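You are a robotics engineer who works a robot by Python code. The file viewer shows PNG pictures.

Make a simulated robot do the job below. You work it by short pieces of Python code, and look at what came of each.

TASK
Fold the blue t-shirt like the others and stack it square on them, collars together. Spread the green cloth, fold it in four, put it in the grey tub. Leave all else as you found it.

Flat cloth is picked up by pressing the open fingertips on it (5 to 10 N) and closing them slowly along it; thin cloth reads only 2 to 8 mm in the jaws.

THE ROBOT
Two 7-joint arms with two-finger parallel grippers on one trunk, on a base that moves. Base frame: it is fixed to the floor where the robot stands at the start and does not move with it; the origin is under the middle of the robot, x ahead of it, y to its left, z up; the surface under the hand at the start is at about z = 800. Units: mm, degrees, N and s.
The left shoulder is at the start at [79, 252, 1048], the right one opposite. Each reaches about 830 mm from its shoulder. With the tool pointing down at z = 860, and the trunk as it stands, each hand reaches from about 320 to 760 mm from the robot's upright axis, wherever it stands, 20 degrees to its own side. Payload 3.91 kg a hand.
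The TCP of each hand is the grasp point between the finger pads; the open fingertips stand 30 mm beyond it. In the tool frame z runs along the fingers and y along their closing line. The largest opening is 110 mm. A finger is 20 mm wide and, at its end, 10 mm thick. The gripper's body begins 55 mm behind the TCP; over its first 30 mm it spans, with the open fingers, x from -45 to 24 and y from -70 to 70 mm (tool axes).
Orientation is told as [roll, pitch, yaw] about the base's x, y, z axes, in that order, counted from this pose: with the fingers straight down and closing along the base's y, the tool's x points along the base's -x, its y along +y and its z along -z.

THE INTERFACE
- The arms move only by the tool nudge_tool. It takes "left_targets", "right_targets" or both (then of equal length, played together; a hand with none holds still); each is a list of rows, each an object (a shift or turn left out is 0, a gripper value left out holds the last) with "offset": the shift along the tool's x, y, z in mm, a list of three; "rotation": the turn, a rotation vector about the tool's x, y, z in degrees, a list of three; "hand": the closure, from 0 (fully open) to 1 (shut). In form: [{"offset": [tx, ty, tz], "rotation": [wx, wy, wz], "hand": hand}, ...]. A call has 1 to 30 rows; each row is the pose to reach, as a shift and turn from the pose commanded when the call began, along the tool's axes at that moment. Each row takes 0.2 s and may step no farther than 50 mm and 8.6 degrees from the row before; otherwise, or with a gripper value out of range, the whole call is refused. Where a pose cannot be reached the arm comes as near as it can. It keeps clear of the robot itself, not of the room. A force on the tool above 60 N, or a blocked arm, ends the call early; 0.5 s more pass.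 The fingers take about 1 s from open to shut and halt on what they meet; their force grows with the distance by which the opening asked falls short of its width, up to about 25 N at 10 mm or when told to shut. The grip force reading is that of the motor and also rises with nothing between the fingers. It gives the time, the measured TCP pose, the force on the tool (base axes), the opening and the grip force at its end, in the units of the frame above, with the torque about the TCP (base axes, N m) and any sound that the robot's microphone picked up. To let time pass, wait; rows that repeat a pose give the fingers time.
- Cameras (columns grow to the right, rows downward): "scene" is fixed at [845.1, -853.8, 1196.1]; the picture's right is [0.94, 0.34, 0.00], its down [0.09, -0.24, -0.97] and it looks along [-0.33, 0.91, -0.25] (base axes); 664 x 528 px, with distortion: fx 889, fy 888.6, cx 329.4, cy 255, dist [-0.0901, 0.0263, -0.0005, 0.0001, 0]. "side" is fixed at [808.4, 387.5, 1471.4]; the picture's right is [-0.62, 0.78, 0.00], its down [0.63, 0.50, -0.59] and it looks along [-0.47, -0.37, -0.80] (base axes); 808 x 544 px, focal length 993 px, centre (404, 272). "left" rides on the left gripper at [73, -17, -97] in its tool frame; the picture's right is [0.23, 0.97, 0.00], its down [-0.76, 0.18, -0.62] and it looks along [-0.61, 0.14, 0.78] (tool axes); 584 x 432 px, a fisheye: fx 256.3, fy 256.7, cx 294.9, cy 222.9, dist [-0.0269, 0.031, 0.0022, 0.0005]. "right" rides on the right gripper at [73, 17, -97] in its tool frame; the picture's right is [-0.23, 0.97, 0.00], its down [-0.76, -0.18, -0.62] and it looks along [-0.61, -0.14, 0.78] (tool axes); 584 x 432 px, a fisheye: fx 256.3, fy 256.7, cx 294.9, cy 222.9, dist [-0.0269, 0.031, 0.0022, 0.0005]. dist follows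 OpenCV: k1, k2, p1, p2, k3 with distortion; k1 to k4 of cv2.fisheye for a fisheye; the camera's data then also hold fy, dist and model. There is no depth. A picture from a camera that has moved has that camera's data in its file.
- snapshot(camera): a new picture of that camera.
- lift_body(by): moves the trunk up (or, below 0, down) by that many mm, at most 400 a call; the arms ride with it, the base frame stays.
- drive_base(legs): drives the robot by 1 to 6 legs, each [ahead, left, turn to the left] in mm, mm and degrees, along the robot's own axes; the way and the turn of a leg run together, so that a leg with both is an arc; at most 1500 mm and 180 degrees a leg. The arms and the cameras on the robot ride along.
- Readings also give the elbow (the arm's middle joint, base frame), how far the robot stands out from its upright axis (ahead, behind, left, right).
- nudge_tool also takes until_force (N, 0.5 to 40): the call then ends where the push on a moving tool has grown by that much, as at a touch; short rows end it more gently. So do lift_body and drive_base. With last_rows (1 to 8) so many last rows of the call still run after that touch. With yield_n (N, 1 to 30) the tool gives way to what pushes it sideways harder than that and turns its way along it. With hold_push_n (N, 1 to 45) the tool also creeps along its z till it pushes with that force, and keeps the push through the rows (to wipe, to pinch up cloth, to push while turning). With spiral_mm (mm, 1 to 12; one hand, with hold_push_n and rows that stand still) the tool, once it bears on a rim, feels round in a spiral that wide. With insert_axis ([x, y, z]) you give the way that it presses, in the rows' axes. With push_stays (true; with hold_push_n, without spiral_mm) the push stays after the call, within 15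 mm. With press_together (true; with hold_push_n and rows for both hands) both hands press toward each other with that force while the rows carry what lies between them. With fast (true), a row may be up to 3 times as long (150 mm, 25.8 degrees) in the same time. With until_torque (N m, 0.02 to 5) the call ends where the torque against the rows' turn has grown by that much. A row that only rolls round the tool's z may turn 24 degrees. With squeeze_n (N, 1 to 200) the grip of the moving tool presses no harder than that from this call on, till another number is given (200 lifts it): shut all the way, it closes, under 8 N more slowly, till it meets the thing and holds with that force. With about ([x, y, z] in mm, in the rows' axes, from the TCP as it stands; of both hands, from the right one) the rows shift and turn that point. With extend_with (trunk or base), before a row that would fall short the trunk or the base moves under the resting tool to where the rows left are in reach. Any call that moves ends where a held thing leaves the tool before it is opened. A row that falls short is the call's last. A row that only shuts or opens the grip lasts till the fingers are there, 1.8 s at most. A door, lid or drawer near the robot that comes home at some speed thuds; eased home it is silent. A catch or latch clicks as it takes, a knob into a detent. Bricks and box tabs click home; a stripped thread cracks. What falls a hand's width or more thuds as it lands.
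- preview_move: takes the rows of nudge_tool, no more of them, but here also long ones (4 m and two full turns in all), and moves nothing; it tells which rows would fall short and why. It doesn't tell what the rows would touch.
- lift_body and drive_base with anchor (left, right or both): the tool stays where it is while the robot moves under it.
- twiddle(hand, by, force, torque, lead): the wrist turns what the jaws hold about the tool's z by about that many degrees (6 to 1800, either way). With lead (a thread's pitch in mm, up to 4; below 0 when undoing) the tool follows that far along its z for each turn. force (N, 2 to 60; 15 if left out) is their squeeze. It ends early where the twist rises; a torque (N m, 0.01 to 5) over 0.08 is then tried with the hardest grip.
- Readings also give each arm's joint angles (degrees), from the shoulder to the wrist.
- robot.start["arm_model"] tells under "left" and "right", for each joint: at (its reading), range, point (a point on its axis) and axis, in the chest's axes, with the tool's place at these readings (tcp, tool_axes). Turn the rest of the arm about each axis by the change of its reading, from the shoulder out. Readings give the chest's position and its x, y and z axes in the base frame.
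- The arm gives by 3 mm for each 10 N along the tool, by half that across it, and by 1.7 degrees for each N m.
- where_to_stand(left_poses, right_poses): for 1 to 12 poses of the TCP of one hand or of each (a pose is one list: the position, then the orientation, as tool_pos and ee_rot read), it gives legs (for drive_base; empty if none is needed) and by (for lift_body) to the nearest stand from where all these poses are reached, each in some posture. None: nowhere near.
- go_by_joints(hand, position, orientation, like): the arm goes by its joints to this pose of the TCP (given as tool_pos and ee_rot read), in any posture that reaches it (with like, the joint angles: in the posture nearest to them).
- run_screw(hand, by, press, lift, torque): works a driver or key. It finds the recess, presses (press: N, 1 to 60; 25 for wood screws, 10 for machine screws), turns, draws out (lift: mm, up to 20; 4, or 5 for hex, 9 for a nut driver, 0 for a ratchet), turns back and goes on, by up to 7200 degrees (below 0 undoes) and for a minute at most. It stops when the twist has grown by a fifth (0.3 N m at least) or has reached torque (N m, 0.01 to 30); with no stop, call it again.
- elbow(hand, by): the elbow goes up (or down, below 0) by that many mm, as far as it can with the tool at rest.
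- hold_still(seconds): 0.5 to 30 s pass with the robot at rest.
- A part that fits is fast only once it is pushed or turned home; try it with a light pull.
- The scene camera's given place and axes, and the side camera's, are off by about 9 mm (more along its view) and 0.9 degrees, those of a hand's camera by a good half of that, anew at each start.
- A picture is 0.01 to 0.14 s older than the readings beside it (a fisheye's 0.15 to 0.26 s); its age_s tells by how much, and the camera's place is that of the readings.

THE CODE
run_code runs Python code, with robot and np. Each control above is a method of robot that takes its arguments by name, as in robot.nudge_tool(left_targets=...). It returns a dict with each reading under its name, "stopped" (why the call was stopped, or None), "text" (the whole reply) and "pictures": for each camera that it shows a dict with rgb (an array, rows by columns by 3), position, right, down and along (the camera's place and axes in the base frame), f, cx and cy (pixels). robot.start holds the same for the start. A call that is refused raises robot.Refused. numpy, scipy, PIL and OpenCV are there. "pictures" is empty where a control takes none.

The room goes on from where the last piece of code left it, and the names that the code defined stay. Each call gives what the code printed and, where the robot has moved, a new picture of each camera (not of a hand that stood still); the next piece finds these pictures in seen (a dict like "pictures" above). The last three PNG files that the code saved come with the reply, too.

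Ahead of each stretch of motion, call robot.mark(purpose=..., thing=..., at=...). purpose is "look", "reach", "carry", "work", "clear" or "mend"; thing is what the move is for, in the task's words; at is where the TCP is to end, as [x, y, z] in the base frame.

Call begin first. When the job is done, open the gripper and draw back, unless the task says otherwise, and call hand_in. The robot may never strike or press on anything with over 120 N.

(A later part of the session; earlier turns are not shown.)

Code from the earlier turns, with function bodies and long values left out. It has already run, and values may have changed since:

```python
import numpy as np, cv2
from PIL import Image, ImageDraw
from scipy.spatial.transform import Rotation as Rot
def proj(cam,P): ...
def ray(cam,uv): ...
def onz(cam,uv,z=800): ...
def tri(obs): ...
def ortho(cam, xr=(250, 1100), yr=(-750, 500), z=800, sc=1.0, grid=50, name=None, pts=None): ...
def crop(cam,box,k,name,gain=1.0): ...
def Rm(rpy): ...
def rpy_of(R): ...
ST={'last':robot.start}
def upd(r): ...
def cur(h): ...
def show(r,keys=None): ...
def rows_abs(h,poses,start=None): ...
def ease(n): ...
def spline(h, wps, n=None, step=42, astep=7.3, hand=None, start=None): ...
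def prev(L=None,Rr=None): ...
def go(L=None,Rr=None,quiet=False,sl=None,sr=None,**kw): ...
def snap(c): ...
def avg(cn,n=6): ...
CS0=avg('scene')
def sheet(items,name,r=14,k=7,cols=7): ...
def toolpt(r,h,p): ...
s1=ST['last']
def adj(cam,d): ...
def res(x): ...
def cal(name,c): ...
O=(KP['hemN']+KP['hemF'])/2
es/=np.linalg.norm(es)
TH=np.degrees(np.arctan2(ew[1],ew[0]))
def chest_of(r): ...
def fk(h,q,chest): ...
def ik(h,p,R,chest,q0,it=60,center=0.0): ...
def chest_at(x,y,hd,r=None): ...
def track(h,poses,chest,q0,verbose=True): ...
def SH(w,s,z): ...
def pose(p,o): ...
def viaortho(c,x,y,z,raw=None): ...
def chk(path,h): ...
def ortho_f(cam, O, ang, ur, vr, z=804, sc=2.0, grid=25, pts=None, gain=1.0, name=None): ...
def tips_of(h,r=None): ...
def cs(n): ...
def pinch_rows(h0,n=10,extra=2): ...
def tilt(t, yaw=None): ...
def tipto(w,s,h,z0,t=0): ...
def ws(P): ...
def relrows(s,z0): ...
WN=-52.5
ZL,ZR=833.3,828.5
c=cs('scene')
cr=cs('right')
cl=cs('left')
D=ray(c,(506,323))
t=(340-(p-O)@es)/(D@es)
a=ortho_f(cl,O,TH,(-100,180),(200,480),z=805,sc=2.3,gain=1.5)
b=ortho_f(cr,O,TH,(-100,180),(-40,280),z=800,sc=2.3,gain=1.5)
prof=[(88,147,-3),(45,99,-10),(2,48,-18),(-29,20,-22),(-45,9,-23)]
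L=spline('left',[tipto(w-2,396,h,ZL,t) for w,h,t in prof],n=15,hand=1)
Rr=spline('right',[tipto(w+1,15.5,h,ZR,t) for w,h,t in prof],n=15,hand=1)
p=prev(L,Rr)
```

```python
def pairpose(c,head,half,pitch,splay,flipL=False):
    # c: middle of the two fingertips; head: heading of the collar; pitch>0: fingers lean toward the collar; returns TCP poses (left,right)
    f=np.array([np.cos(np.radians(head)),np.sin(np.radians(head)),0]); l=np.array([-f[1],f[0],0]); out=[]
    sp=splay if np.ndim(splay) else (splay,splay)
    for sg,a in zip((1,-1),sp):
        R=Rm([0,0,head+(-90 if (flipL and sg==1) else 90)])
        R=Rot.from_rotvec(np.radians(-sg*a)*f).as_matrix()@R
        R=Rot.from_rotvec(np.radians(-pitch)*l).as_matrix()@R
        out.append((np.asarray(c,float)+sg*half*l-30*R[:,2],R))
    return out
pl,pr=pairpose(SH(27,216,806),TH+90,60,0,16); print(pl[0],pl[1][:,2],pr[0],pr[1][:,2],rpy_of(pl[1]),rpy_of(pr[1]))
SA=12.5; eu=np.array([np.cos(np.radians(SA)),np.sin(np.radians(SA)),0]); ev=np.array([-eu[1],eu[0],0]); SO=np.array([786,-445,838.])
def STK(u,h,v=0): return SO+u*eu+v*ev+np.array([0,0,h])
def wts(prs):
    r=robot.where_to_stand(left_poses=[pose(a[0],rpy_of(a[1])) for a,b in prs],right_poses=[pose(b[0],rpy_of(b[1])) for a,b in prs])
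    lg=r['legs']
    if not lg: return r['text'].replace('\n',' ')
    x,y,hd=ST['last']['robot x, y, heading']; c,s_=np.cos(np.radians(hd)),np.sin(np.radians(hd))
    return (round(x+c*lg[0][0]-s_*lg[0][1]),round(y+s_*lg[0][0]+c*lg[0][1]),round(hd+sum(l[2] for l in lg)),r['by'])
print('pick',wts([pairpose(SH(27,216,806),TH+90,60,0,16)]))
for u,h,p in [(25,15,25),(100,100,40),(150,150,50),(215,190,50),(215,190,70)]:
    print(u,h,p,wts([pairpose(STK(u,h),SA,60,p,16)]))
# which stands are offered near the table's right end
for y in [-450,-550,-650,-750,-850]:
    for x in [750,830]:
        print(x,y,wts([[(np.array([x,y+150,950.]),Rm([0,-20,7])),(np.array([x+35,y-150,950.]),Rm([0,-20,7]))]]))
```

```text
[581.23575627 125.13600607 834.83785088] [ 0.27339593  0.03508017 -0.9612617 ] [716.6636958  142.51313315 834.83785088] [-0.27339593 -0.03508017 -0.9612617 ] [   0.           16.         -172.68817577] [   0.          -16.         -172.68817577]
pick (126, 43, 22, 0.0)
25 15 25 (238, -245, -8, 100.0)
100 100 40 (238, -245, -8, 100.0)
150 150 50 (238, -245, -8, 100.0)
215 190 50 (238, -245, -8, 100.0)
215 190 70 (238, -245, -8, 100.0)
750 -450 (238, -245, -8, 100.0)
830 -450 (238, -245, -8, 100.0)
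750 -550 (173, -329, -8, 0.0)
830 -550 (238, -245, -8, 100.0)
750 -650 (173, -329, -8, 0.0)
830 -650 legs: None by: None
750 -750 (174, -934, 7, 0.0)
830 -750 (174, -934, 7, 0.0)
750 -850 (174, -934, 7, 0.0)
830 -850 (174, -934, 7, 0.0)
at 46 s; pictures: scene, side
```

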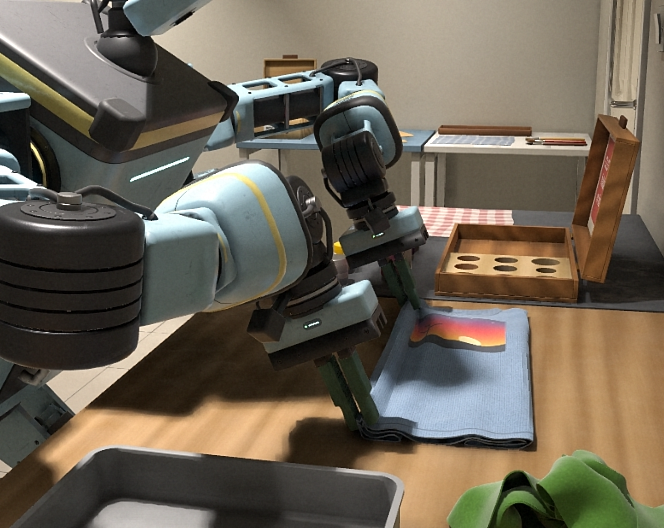

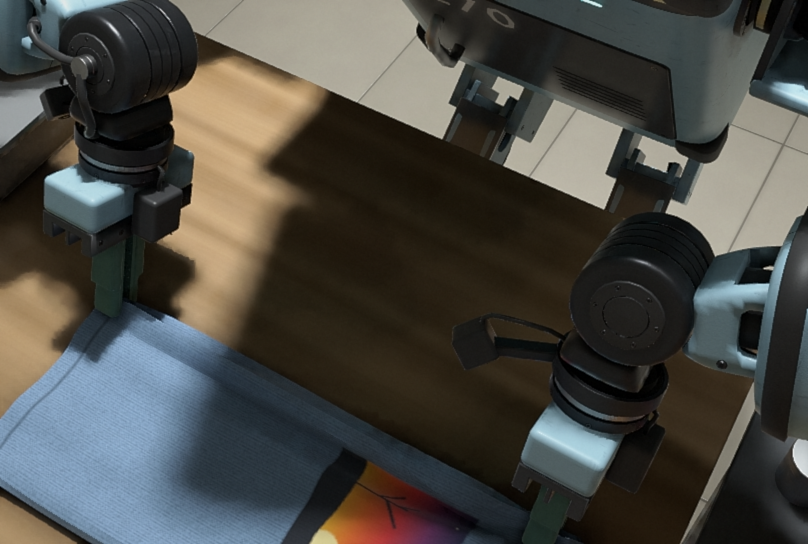

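```python
def chest_lift(x,y,hd,dz,pitch=None,cx=62):
    cp,cR=chest_at(x,y,hd)
    if pitch is not None:
        Z=Rot.from_euler('z',hd,degrees=True).as_matrix(); cR=Z@Rot.from_euler('y',pitch,degrees=True).as_matrix(); cp=Z@np.array([cx,0,1059.])+np.array([x,y,0])
    return cp+np.array([0,0,dz]),cR
for flip in (False,True):
    print('=== flip',flip)
    qL=ST['last']['left_joint angles']; qR=ST['last']['right_joint angles']
    ch=chest_at(126,43,22)
    sp=16 if not flip else 8
    pk=pairpose(SH(27,216,806),TH+90,60,0,sp,flip)
    qL=track('left',[(SH(-40,300,900),Rm([0,0,142 if not flip else 52]))],ch,qL,False); qR=track('right',[(SH(40,120,900),Rm([0,0,142]))],ch,qR,False)
    qL=track('left',[pk[0]],ch,qL); qR=track('right',[pk[1]],ch,qR)
    ch=chest_lift(126,43,22,100,22,40)
    for c_,hd,p in [(SH(27,216,1030),TH+90,0),(SH(40,170,1070),60,20),(SH(50,130,1100),42,40)]:
        pk=pairpose(c_,hd,60,p,sp,flip); qL=track('left',[pk[0]],ch,qL); qR=track('right',[pk[1]],ch,qR)
    ch=chest_lift(238,-245,-8,100,22,40)
    for u,h,p in [(100,250,45),(215,190,50),(120,105,40),(25,12,25)]:
        pk=pairpose(STK(u,h),SA,60,p,sp,flip); qL=track('left',[pk[0]],ch,qL); qR=track('right',[pk[1]],ch,qR)
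```

```text
=== flip False
left [581. 125. 835.] q [ 133.   -1. -105.   98.  -98.   72.   87.] err 0.0 0.0 elbow [ 422.  396. 1100.] wrist [ 529.  119. 1017.]
right [717. 143. 835.] q [ 121.   21.  -92.   67.  103.  -94. -119.] err 0.1 0.0 elbow [ 626. -124. 1036.] wrist [ 769.  149. 1017.]
left [ 581.  125. 1059.] q [135.   0. -99.  92. -83.  77.  77.] err 0.2 0.0 elbow [ 382.  388. 1277.] wrist [ 529.  119. 1242.]
right [ 717.  143. 1059.] q [ 122.   16.  -91.   56.  110. -105. -123.] err 0.1 0.0 elbow [ 598. -106. 1205.] wrist [ 769.  149. 1242.]
left [ 604.  115. 1097.] q [139.  -5. -98.  88. -88.  81.  37.] err 0.0 0.0 elbow [ 380.  357. 1299.] wrist [ 527.   88. 1269.]
right [ 722.   47. 1097.] q [122.  48. -85.  90. 112. -82. -87.] err 0.0 0.0 elbow [ 582. -291. 1198.] wrist [ 736.  -33. 1269.]
left [ 623.   90. 1122.] q [ 145.   -9. -101.   90. -100.   78.   26.] err 0.0 0.0 elbow [ 372.  324. 1322.] wrist [ 501.   50. 1262.]
right [ 715.  -12. 1122.] q [122.  69. -83. 113.  99. -61. -70.] err 0.0 0.0 elbow [ 521. -392. 1182.] wrist [ 662. -129. 1262.]
left [ 849. -361. 1108.] q [ 139.    5. -111.   85. -109.   66.   12.] err 0.1 0.0 elbow [ 630.  -46. 1295.] wrist [ 712. -338. 1238.]
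right [ 878. -494. 1108.] q [118.  40. -85.  84.  92. -52. -72.] err 0.2 0.0 elbow [ 503. -731. 1185.] wrist [ 763. -573. 1237.]
left [ 960. -337. 1047.] q [ 128.    2. -117.   65. -117.   53.    3.] err 0.0 0.0 elbow [ 650.  -61. 1231.] wrist [ 812. -316. 1164.]
right [ 989. -470. 1047.] q [110.  21. -82.  50.  97. -44. -94.] err 0.1 0.0 elbow [ 567. -635. 1144.] wrist [ 864. -551. 1164.]
left [ 870. -356.  965.] q [ 125.    3. -117.   80. -118.   58.   17.] err 0.1 0.0 elbow [ 655.  -56. 1214.] wrist [ 744. -331. 1105.]
right [ 900. -490.  965.] q [107.  35. -90.  76.  90. -44. -77.] err 0.0 0.0 elbow [ 523. -708. 1126.] wrist [ 796. -566. 1105.]
left [ 784. -376.  876.] q [ 117.    2. -116.   86. -115.   57.   24.] err 0.2 0.0 elbow [ 659.  -63. 1169.] wrist [ 697. -341. 1042.]
right [ 813. -509.  876.] q [103.  42. -95.  87.  89. -49. -71.] err 0.2 0.0 elbow [ 494. -738. 1107.] wrist [ 749. -577. 1042.]
=== flip True
left [585. 126. 836.] q [ 132.   -2. -103.   91.  -89.   74. -101.] err 0.1 0.0 elbow [ 425.  391. 1092.] wrist [ 559.  122. 1024.]
right [713. 142. 836.] q [ 122.   24.  -93.   76.   98.  -90. -113.] err 0.0 0.0 elbow [ 628. -142. 1043.] wrist [ 739.  145. 1024.]
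left [ 585.  126. 1060.] q [ 133.   -2.  -97.   85.  -76.   82. -110.] err 0.2 0.0 elbow [ 389.  379. 1266.] wrist [ 559.  122. 1248.]
right [ 713.  142. 1060.] q [ 123.   20.  -92.   66.  106.  -99. -118.] err 0.1 0.0 elbow [ 601. -129. 1213.] wrist [ 739.  145. 1248.]
left [ 607.  113. 1098.] q [ 138.   -9.  -98.   79.  -83.   88. -147.] err 0.0 0.0 elbow [ 387.  331. 1292.] wrist [ 552.   71. 1275.]
right [ 718.   49. 1098.] q [125.  48. -87.  95. 104. -81. -81.] err 0.0 0.0 elbow [ 580. -292. 1208.] wrist [ 709.  -20. 1275.]
left [ 626.   86. 1123.] q [ 145.  -15. -101.   81.  -96.   85. -157.] err 0.0 0.0 elbow [ 377.  295. 1316.] wrist [ 518.   25. 1267.]
right [ 711.   -9. 1123.] q [126.  67. -86. 117.  89. -64. -60.] err 0.1 0.0 elbow [ 525. -386. 1192.] wrist [ 639. -110. 1267.]
left [ 849. -365. 1109.] q [ 145.   -3. -119.   78.  -98.   67. -169.] err 0.1 0.1 elbow [ 608.  -88. 1318.] wrist [ 713. -368. 1242.]
right [ 877. -491. 1109.] q [121.  39. -88.  88.  81. -55. -60.] err 0.1 0.0 elbow [ 506. -725. 1197.] wrist [ 753. -545. 1242.]
left [ 960. -341. 1047.] q [ 139.  -12. -144.   61.  -93.   45. -169.] err 5.1 2.5 elbow [ 613. -131. 1278.] wrist [ 805. -342. 1161.]
right [ 988. -466. 1047.] q [112.  21. -87.  57.  83. -42. -76.] err 0.1 0.0 elbow [ 566. -638. 1155.] wrist [ 852. -523. 1168.]
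left [ 871. -361.  966.] q [ 139.  -13. -141.   73.  -90.   46. -162.] err 0.1 0.0 elbow [ 611. -139. 1275.] wrist [ 747. -361. 1110.]
right [ 898. -486.  966.] q [110.  34. -93.  80.  77. -46. -62.] err 0.0 0.0 elbow [ 527. -704. 1138.] wrist [ 786. -538. 1110.]
left [ 784. -380.  877.] q [ 132.  -14. -138.   79.  -86.   44. -157.] err 0.2 0.0 elbow [ 620. -145. 1242.] wrist [ 701. -371. 1048.]
right [ 812. -505.  877.] q [106.  40. -99.  91.  78. -52. -58.] err 0.2 0.0 elbow [ 502. -732. 1117.] wrist [ 740. -548. 1047.]
at 46 s; pictures: none, as the robot has not moved
```

```python
def relrows2(w,s,z0):
    return [tipto(w-1,s,11,z0,-23)+(0.8,),tipto(w-2,s,13,z0,-23)+(0.77,),tipto(w-4,s,16,z0,-23)+(0.75,),tipto(w-10,s,30,z0,-20)+(0.72,),tipto(w-10,s,52,z0,-14)+(0.62,),tipto(w-2,s,76,z0,-8)+(0.5,),tipto(w+8,s,92,z0,-3)+(0.4,)]
L=relrows2(-47,396,ZL); Rr=relrows2(-44,15.5,ZR)
chk(L,'left');chk(Rr,'right')
robot.mark(purpose='clear',thing='blue t-shirt',at=[float(v) for v in L[-1][0]])
r=go(L,Rr)
crop(snap('scene'),(300,290,620,470),4,'c1.png',1.2)
a=ortho_f(cs('left'),O,TH,(-120,180),(200,480),z=808,sc=2,gain=1.5)
b=ortho_f(cs('right'),O,TH,(-120,180),(-40,280),z=804,sc=2,gain=1.5)
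c=ortho_f(cs('side'),O,TH,(-120,180),(-60,540),z=808,sc=2,gain=1.5)
Image.fromarray(np.vstack([np.hstack([a,b]),c])).save('o.png')
```

```text
left rows 7 max step 27.0 6.0
right rows 7 max step 27.0 6.0
t 47.5 stopped: None
  left [558.4, 304.0, 925.6] [-3.2, -0.1, 97.4] F [-0.3, 0.0, 0.0] open 66.3 gf 0.0 J [144.8, 47.3, -104.6, 118.1, -79.2, 83.7, -21.3] el [373.0, 555.9, 1136.0]
  right [609.9, -73.8, 920.7] [-3.0, 0.0, 97.3] F [-0.1, -0.1, 0.1] open 66.0 gf 0.1 J [129.6, 44.0, -87.3, 116.6, 94.8, -93.5, -17.2] el [518.9, -371.0, 1082.9]
  base [125.9, 43.2, 7.2] chest [187.5, 51.4, 1062.2] trunk [-310.0, 204.0] out [520.0, 310.0, 550.0, 530.0]
at 47 s; pictures: scene, right, left, side, c1.png, o.png
```

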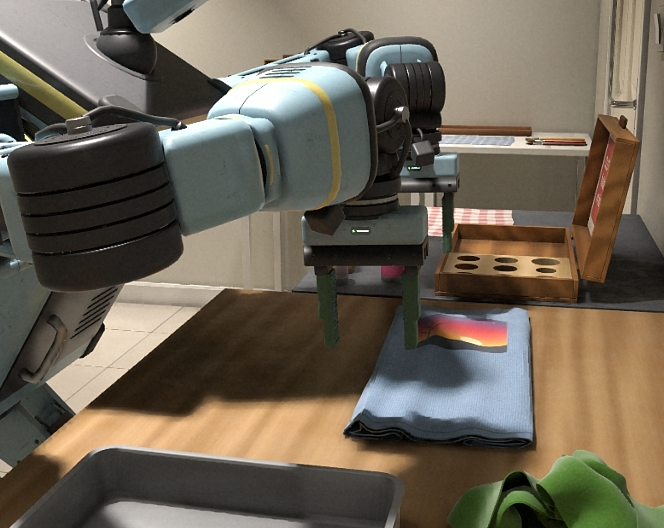

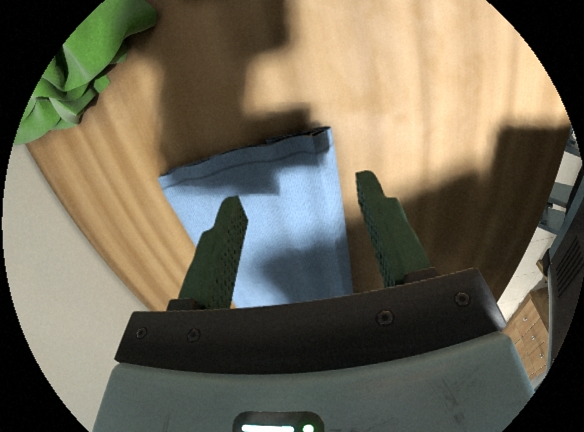

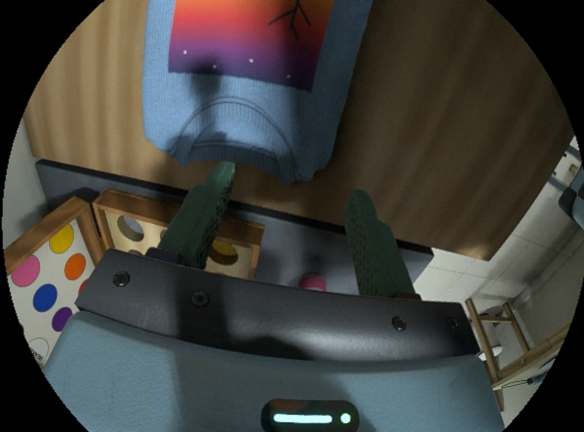

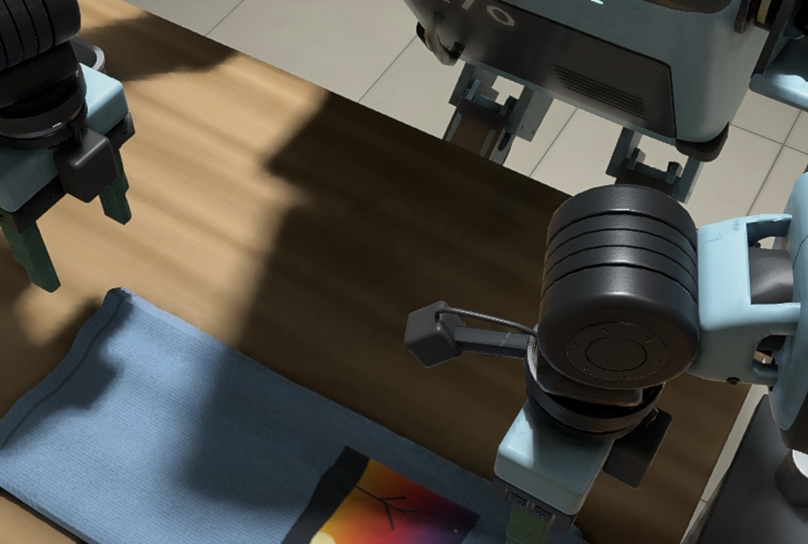

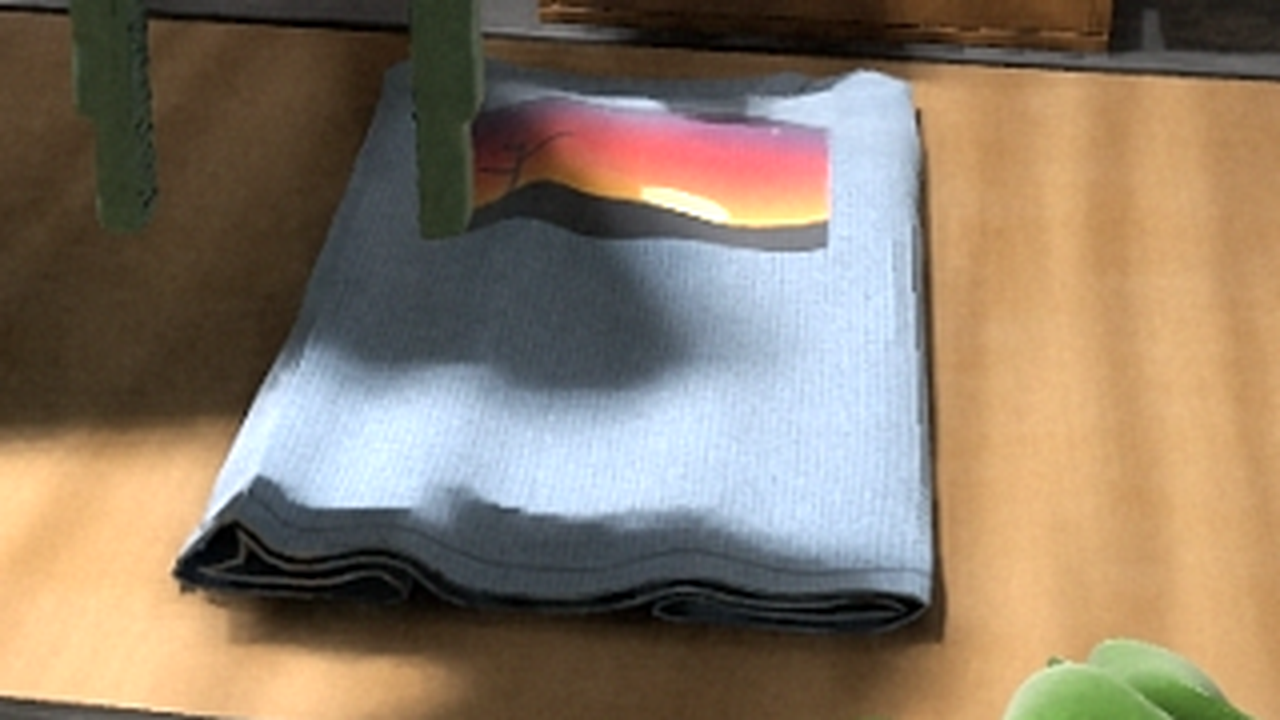

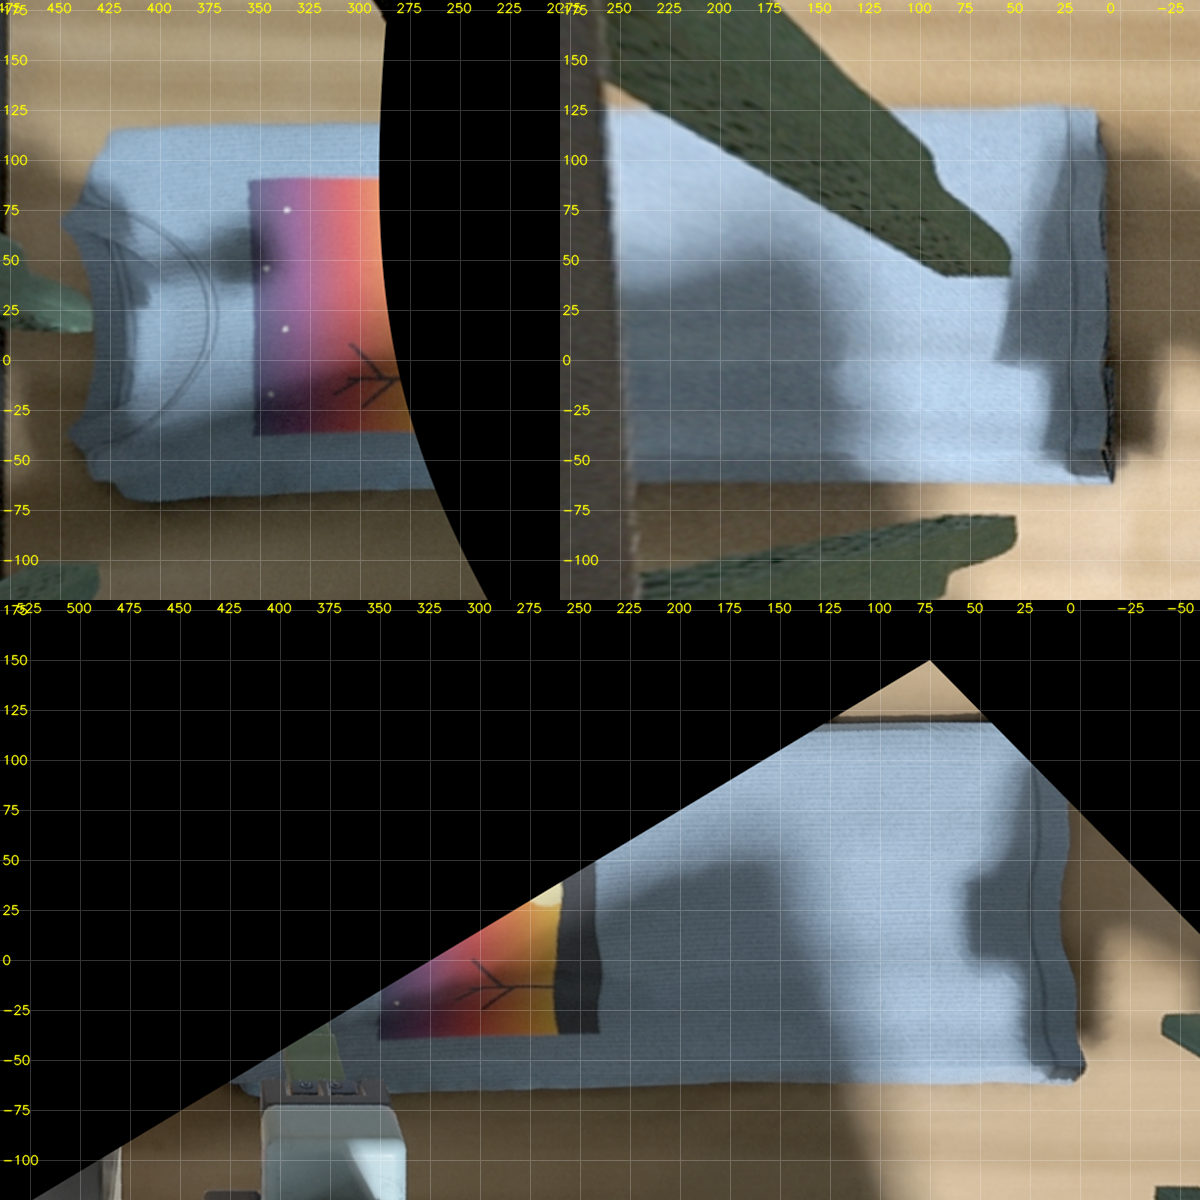

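```python
robot.mark(purpose='reach',thing='blue t-shirt',at=[float(v) for v in SH(-31,218,836)])
r=upd(robot.drive_base(legs=[[0,0,10]])); show(r)
def hand_cloud(p,R,h):
    # rough solid of gripper, camera and wrist as points (tool frame)
    pts=[]
    def box(x,y,z,n=6):
        for a in np.linspace(*x,n):
            for b in np.linspace(*y,n+2):
                for c in np.linspace(*z,4): pts.append((a,b,c))
    box((-45,24),(-72,72),(-115,-55)); box((-72,-40),(-25,25),(-125,-70),4)
    cy=-17 if h=='left' else 17
    box((55,98),(cy-22,cy+22),(-125,-85),4); box((-50,50),(-50,50),(-245,-115)); box((-10,10),(-50,50),(-55,30),3)
    return np.asarray(p)+np.array(pts)@np.asarray(R).T
from scipy.spatial import cKDTree
def gap(L,Rr):
    g=[]
    for a,b in zip(L,Rr):
        A=hand_cloud(a[0],a[1] if np.shape(a[1])==(3,3) else Rm(a[1]),'left'); B=hand_cloud(b[0],b[1] if np.shape(b[1])==(3,3) else Rm(b[1]),'right')
        g.append(round(float(cKDTree(A).query(B)[0].min())))
    return g
HO2=1-72/110; WC=27.5; SF=218; HALF=59; SPL=16
hl,hr=pairpose(SH(WC,SF,826),TH+90,HALF+3,0,SPL)
ml,mr=pairpose(SH(WC,SF,870),TH+90,HALF+18,0,SPL)
L=spline('left',[(ml[0]+70*es+np.array([0,0,15]),Rot.from_euler('z',-25,degrees=True).as_matrix()@ml[1]),ml,hl],n=16,hand=HO2)
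Rr=spline('right',[(mr[0]-60*es+np.array([0,0,15]),Rot.from_euler('z',-25,degrees=True).as_matrix()@mr[1]),mr,hr],n=16,hand=HO2)
chk(L,'left');chk(Rr,'right'); print(gap(L,Rr)); prev(L,Rr);
```

```text
t 48.4 stopped: None
  left [505.2, 377.1, 925.4] [-3.4, 0.0, 107.6] F [-0.4, 0.3, -0.1] open 66.3 gf 0.0 J [144.8, 47.5, -104.6, 118.3, -79.4, 83.6, -21.2] el [278.0, 592.0, 1136.0]
  right [622.6, 14.6, 920.2] [-2.8, 0.0, 107.4] F [-0.1, 0.3, -0.1] open 66.0 gf 0.1 J [129.5, 43.9, -87.3, 116.4, 94.8, -93.5, -17.2] el [585.9, -294.8, 1082.2]
  base [127.5, 46.7, 17.3] chest [184.9, 62.4, 1061.9] trunk [-313.0, 201.0] out [520.0, 310.0, 550.0, 530.0]
left rows 16 max step 25.7 6.1
right rows 16 max step 25.6 6.2
[203, 191, 177, 163, 150, 137, 125, 113, 102, 90, 74, 64, 59, 54, 38, 25]
every row is in reach
at 48 s; pictures: scene, right, left, side
```

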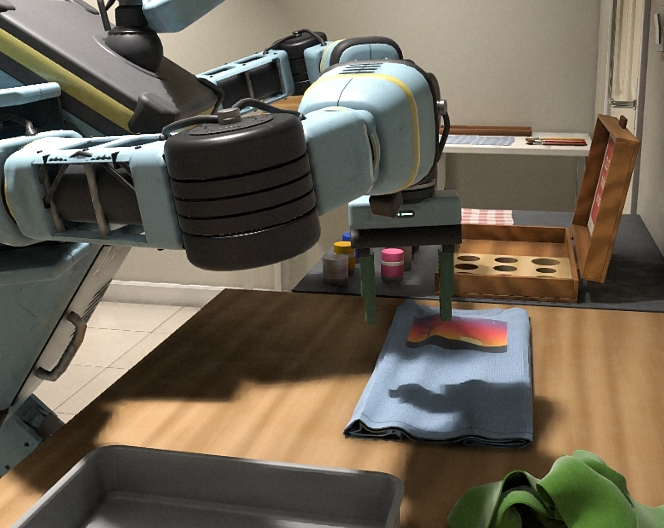

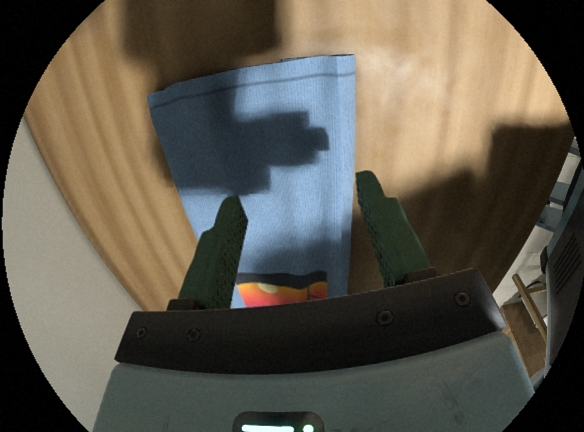

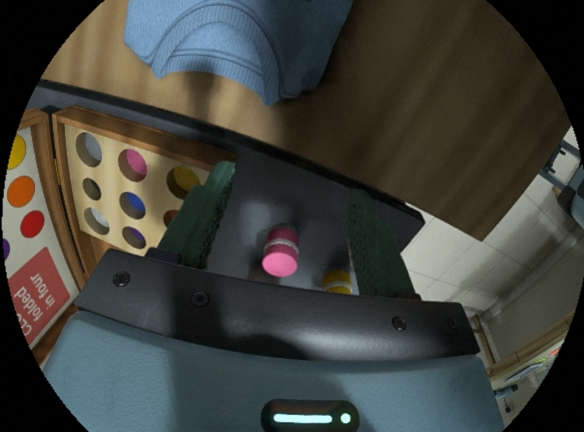

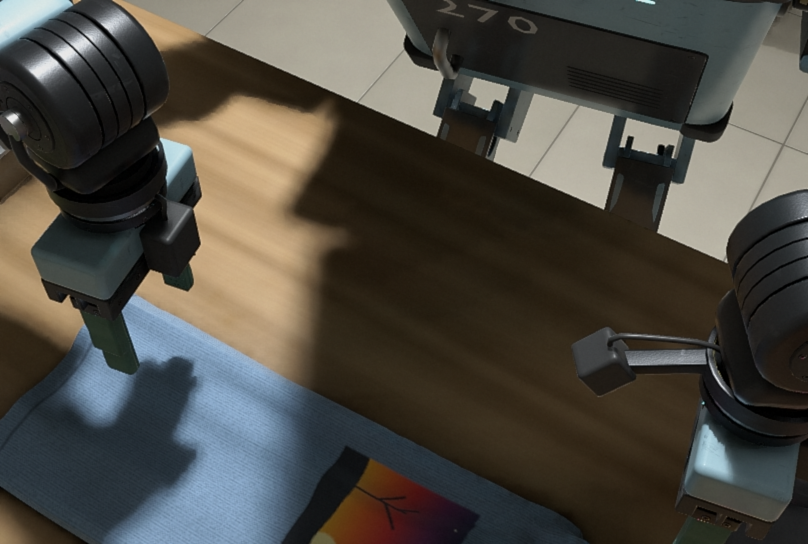

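```python
def overlay(c,pts,box,k):
    im=cv2.resize(np.ascontiguousarray(c['rgb'][box[1]:box[3],box[0]:box[2]]),None,fx=k,fy=k,interpolation=cv2.INTER_CUBIC)
    for uv in proj(c,pts): cv2.circle(im,(int((uv[0]-box[0]+.5)*k),int((uv[1]-box[1]+.5)*k)),1,(255,0,0),-1)
    return im
a=overlay(cal('scene',CS0),hand_cloud(np.array(s1['right_tool_pos']),Rm(s1['right_ee_rot']),'right'),(200,0,540,460),2)
b=overlay(cs('side'),hand_cloud(*cur('left'),'left'),(500,84,808,544),2)
Image.fromarray(np.hstack([a,b])).save('o.png')
```

```text
at 48 s; pictures: o.png
```

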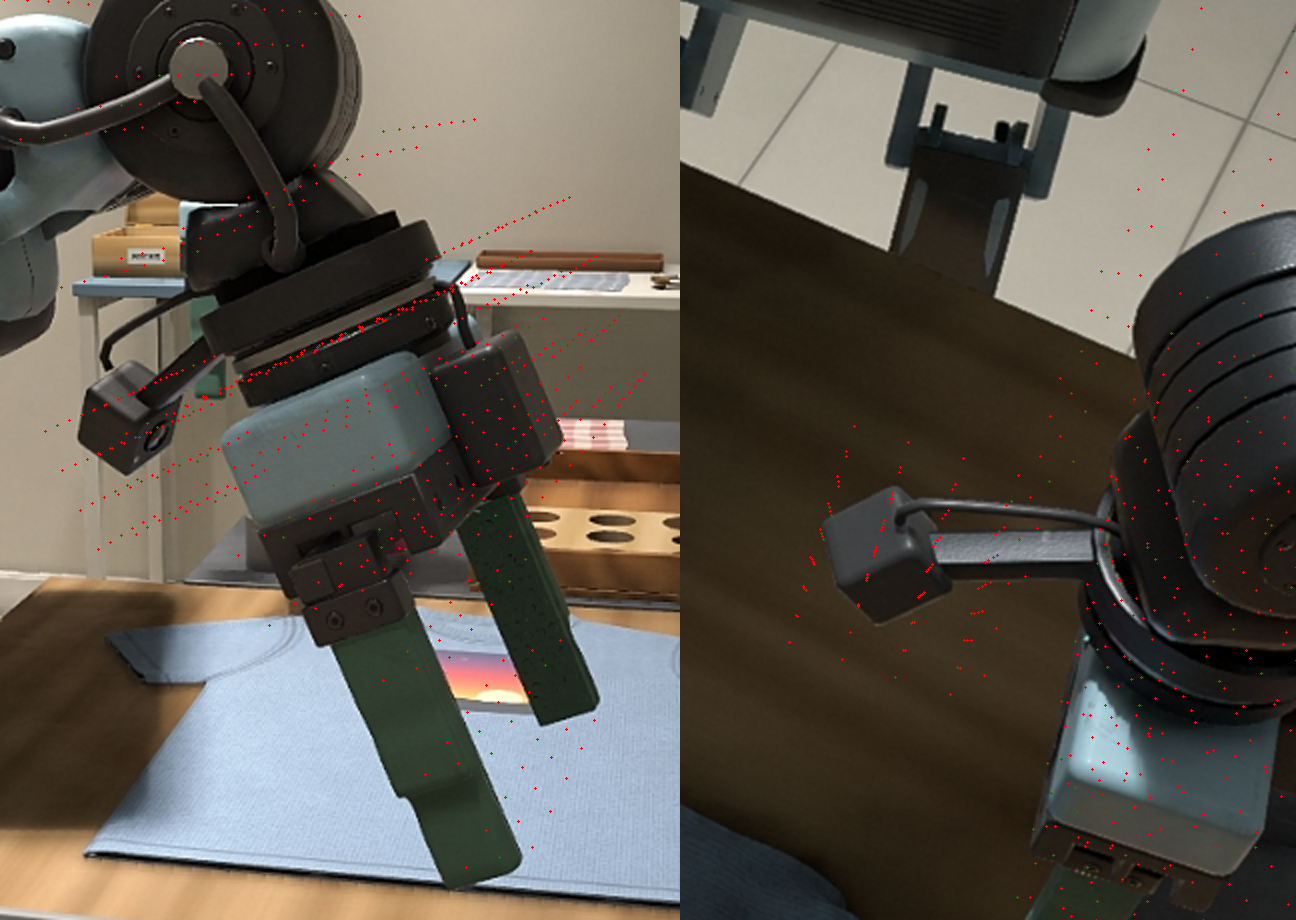

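```python
def hand_cloud(p,R,h):
    pts=[]
    def box(x,y,z,n=6):
        for a in np.linspace(*x,n):
            for b in np.linspace(*y,n+2):
                for c in np.linspace(*z,5): pts.append((a,b,c))
    box((-26,26),(-70,70),(-110,-55)); box((-48,-24),(-25,25),(-112,-60),4)
    cy=-17 if h=='left' else 17
    box((62,98),(cy-18,cy+18),(-122,-88),4); box((-42,42),(-42,42),(-150,-110)); box((-55,55),(-55,55),(-240,-150)); box((-10,10),(-50,50),(-55,30),3)
    return np.asarray(p)+np.array(pts)@np.asarray(R).T
SPL=12; HALF=58
hl,hr=pairpose(SH(WC,SF,822),TH+90,HALF+3,0,SPL); hr=(hr[0]-np.array([0,0,4]),hr[1])
ml,mr=pairpose(SH(WC,SF,862),TH+90,HALF+16,0,SPL)
L=spline('left',[(ml[0]+70*es+np.array([0,0,15]),Rot.from_euler('z',-25,degrees=True).as_matrix()@ml[1]),ml,hl],n=14,hand=HO2)
Rr=spline('right',[(mr[0]-60*es+np.array([0,0,15]),Rot.from_euler('z',-25,degrees=True).as_matrix()@mr[1]),mr,hr],n=14,hand=HO2)
chk(L,'left');chk(Rr,'right'); print(gap(L,Rr)); p=prev(L,Rr)
if 'every row' in p['text']:
    robot.mark(purpose='reach',thing='blue t-shirt',at=[float(v) for v in hl[0]])
    r=go(L,Rr)
    a=ortho_f(cs('left'),O,TH,(-120,180),(60,380),z=808,sc=2,gain=1.5,pts=tips_of('left')+tips_of('right'))
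    b=ortho_f(cs('right'),O,TH,(-120,180),(60,380),z=804,sc=2,gain=1.5,pts=tips_of('left')+tips_of('right'))
    Image.fromarray(np.hstack([a,b])).save('o.png')
```

```text
left rows 14 max step 25.4 6.9
right rows 14 max step 24.0 7.0
[220, 206, 189, 171, 154, 137, 121, 106, 89, 70, 62, 56, 44, 31]
every row is in reach
t 51.7 stopped: None
  left [582.3, 126.6, 851.3] [0.0, 11.8, -172.7] F [-0.4, 0.2, 0.2] open 72.3 gf 0.0 J [138.8, 3.2, -108.5, 100.1, -89.1, 69.2, 86.1] el [437.1, 394.9, 1133.0]
  right [715.4, 143.9, 847.0] [0.1, -11.7, -172.6] F [-0.3, 0.1, 0.5] open 72.0 gf 0.0 J [119.7, 13.7, -87.3, 63.4, 96.4, -96.3, -119.8] el [606.0, -122.1, 1034.0]
  base [127.5, 46.7, 17.3] chest [185.0, 62.0, 1061.7] trunk [-313.0, 201.0] out [710.0, 310.0, 320.0, 370.0]
at 53 s; pictures: scene, right, left, side, o.png
```

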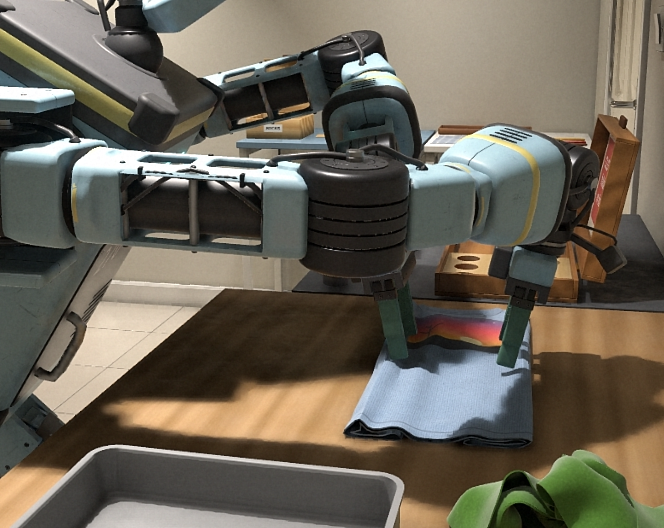

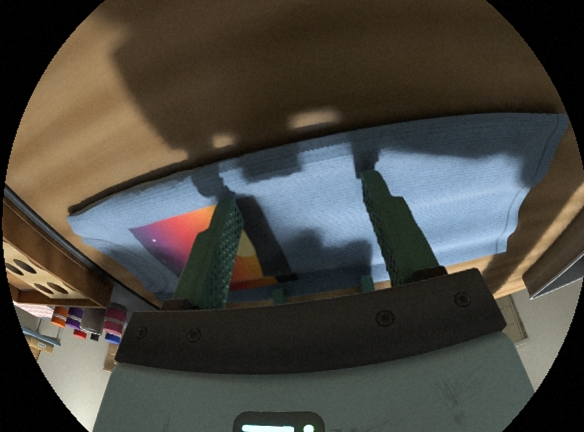

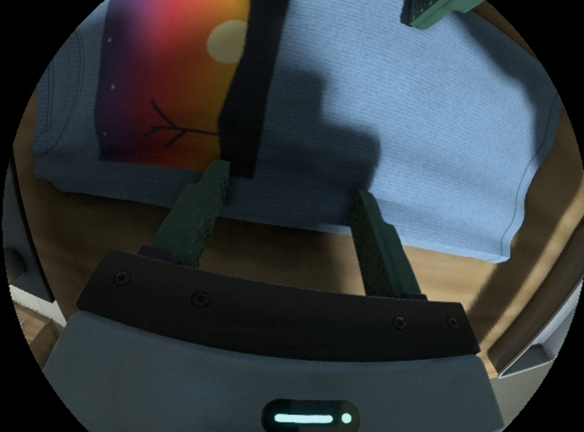

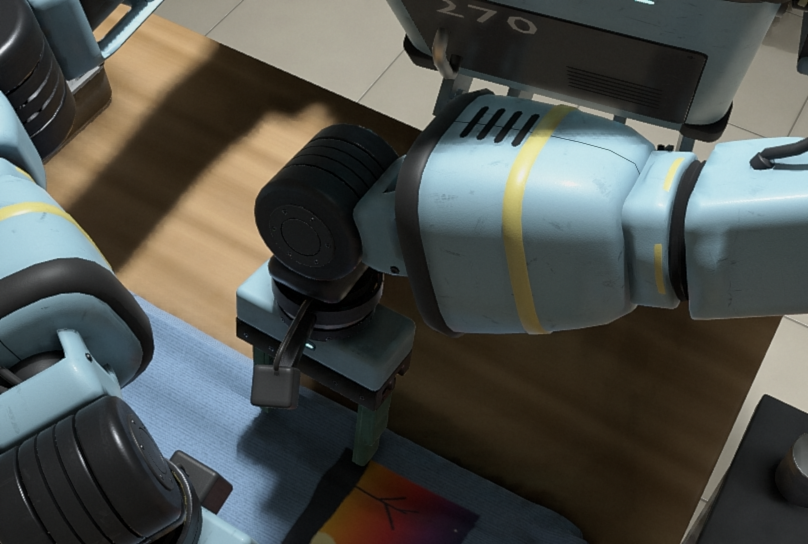

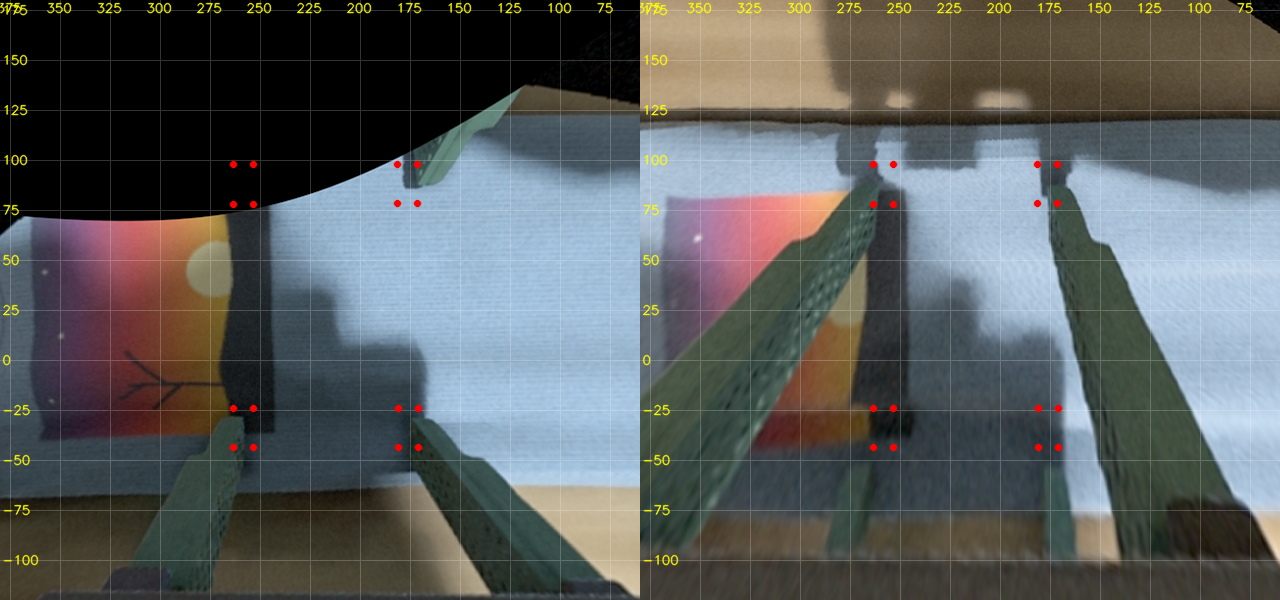

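```python
SF=220
hl,hr=pairpose(SH(WC,SF,812),TH+90,HALF+1,0,SPL); hr=(hr[0]-np.array([0,0,4]),hr[1])
robot.mark(purpose='reach',thing='blue t-shirt',at=[float(v) for v in hl[0]])
r=go([hl+(HO2,)]*6,[hr+(HO2,)]*6,hold_push_n=8)
if min(r['left_ft_force'][2],r['right_ft_force'][2])>4:
    rows=pinch_rows(HO2,5,1)
    r=upd(robot.nudge_tool(left_targets=rows,right_targets=rows,hold_push_n=8)); show(r)
crop(snap('scene'),(300,290,620,470),4,'c1.png',1.2)
crop(snap('right'),(180,100,420,300),5,'c2.png',1.5)
```

```text
t 53.9 stopped: None
  left [586.2, 129.5, 835.8] [-0.1, 12.4, -172.8] F [-2.6, 0.4, 8.4] open 72.3 gf 0.0 J [137.3, 2.9, -109.9, 99.4, -91.4, 68.1, 86.4] el [439.9, 394.9, 1124.1]
  right [712.4, 145.5, 831.3] [-0.1, -12.0, -172.5] F [2.0, 0.3, 8.2] open 72.0 gf 0.0 J [117.9, 13.6, -87.4, 63.3, 95.5, -95.1, -119.9] el [605.8, -121.0, 1024.0]
  base [127.5, 46.7, 17.3] chest [184.1, 62.0, 1062.0] trunk [-313.0, 201.0] out [710.0, 310.0, 320.0, 370.0]
t 57.7 stopped: None
  left [586.4, 129.4, 835.9] [0.0, 12.5, -172.6] F [-0.4, 0.5, 8.0] open 9.3 gf 24.4 J [137.2, 3.0, -109.8, 99.4, -91.5, 68.1, 86.5] el [440.1, 394.9, 1123.0]
  right [712.0, 146.0, 831.5] [-0.1, -12.0, -172.5] F [-0.1, 0.1, 7.9] open 7.8 gf 22.0 J [117.9, 13.4, -87.2, 63.2, 95.3, -95.3, -119.9] el [605.0, -120.1, 1023.1]
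  base [127.5, 46.7, 17.3] chest [184.1, 61.9, 1062.0] trunk [-313.0, 201.0] out [710.0, 310.0, 320.0, 370.0]
at 58 s; pictures: scene, right, left, side, c1.png, c2.png
```

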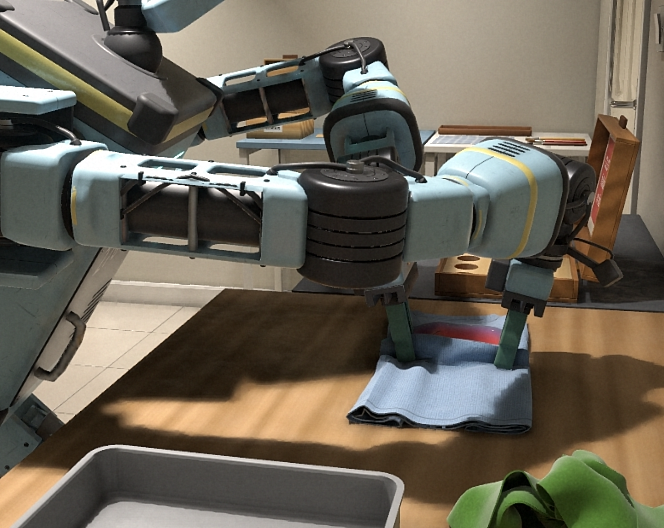

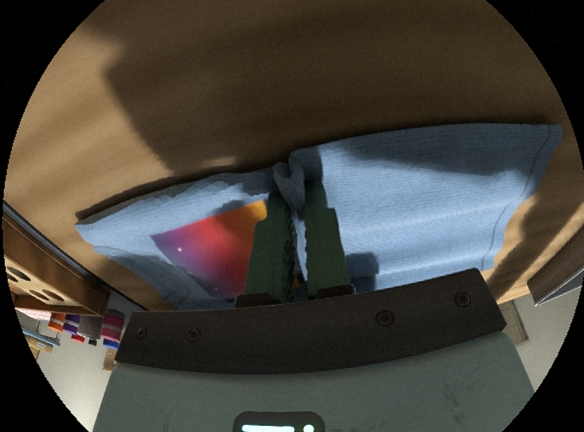

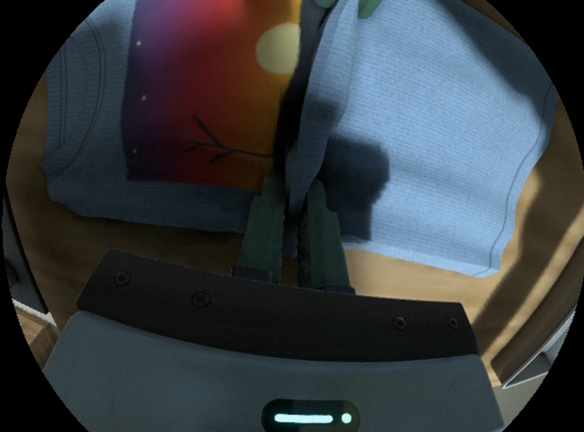

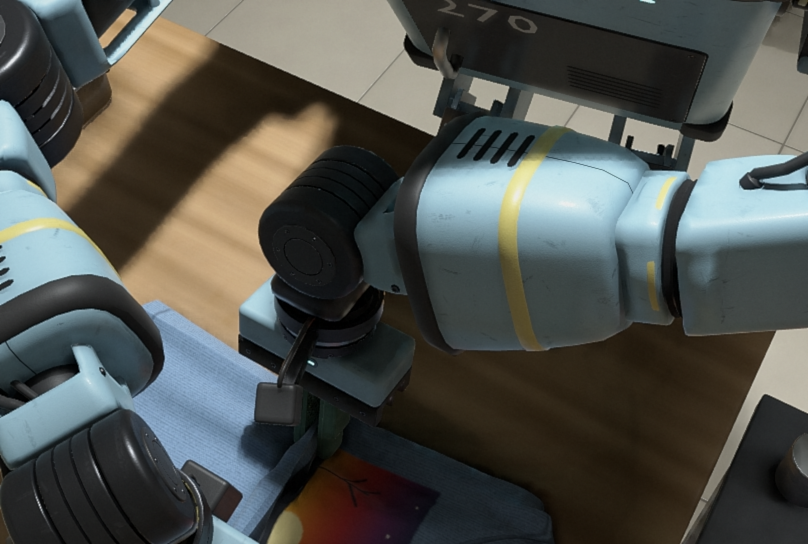

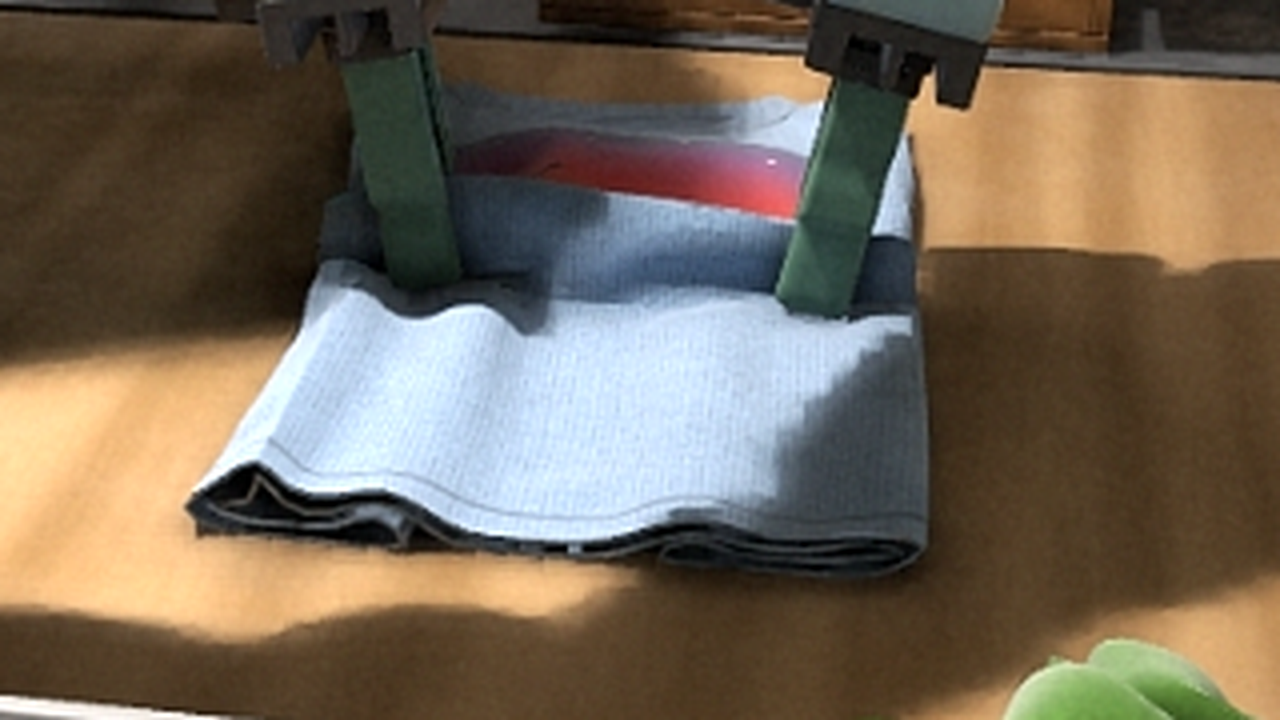

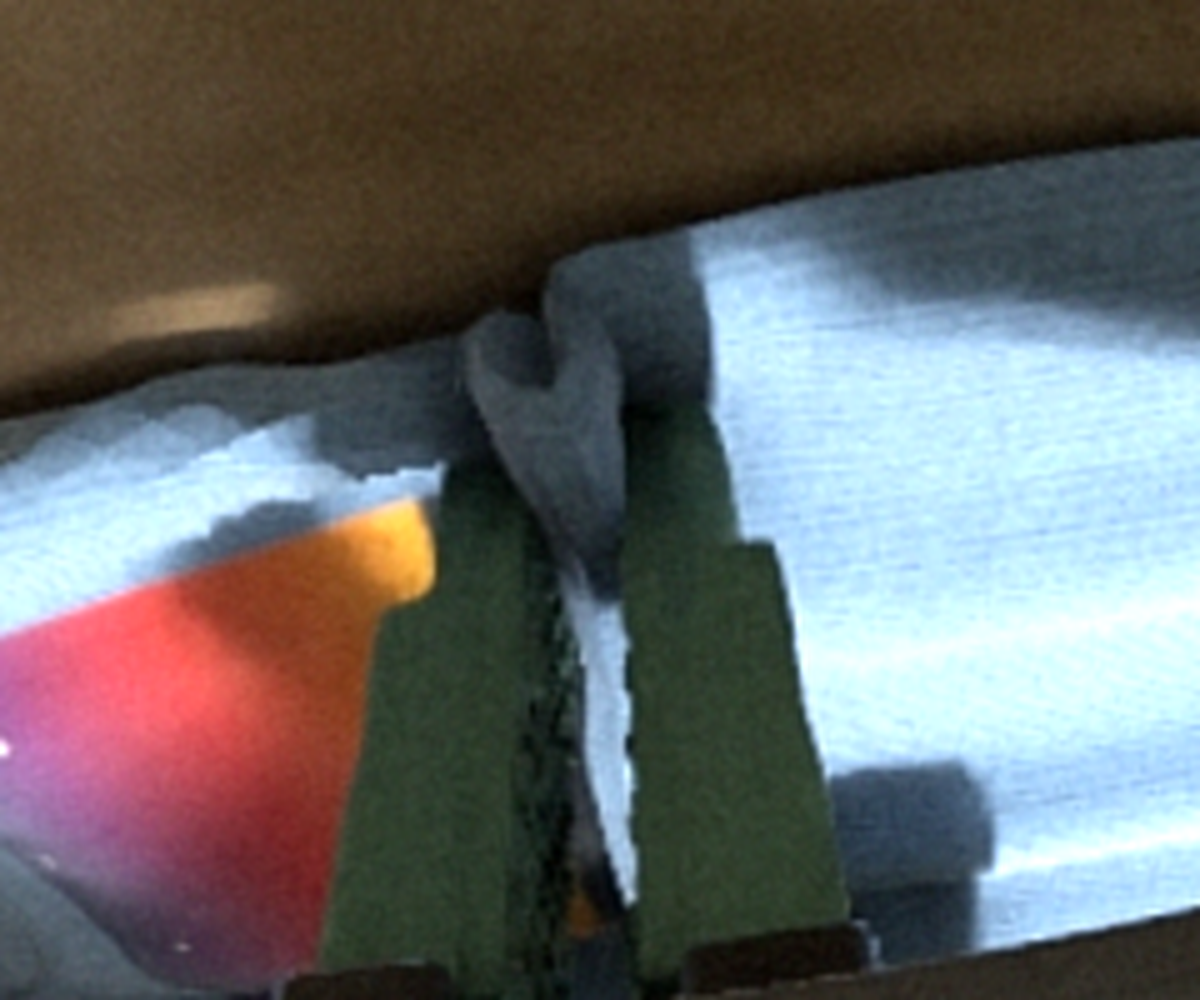

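```python
robot.mark(purpose='work',thing='blue t-shirt',at=[586,129,936])
r=upd(robot.lift_body(by=100)); show(r); print(r['chest axes'])
crop(snap('scene'),(300,200,620,470),4,'c1.png',1.2)
```

```text
t 59.5 stopped: None
  left [586.8, 129.8, 930.7] [-0.1, 12.1, -172.7] F [-0.2, -0.2, -0.2] open 9.0 gf 24.9 J [114.9, 6.0, -95.3, 95.6, -103.0, 82.7, 80.9] el [425.0, 407.1, 1145.9]
  right [712.1, 145.9, 925.6] [0.0, -12.2, -172.6] F [-0.1, -0.3, -0.1] open 7.5 gf 21.0 J [97.4, 6.5, -58.9, 55.7, 68.3, -109.5, -126.4] el [570.0, -94.1, 1063.0]
  base [127.5, 46.7, 17.3] chest [166.6, 56.2, 1159.7] trunk [-413.0, 101.0] out [710.0, 280.0, 320.0, 350.0]
[[0.8616, 0.2709, -0.4293], [-0.2999, 0.954, 0.0001], [0.4095, 0.1287, 0.9032]]
at 60 s; pictures: scene, right, left, side, c1.png
```

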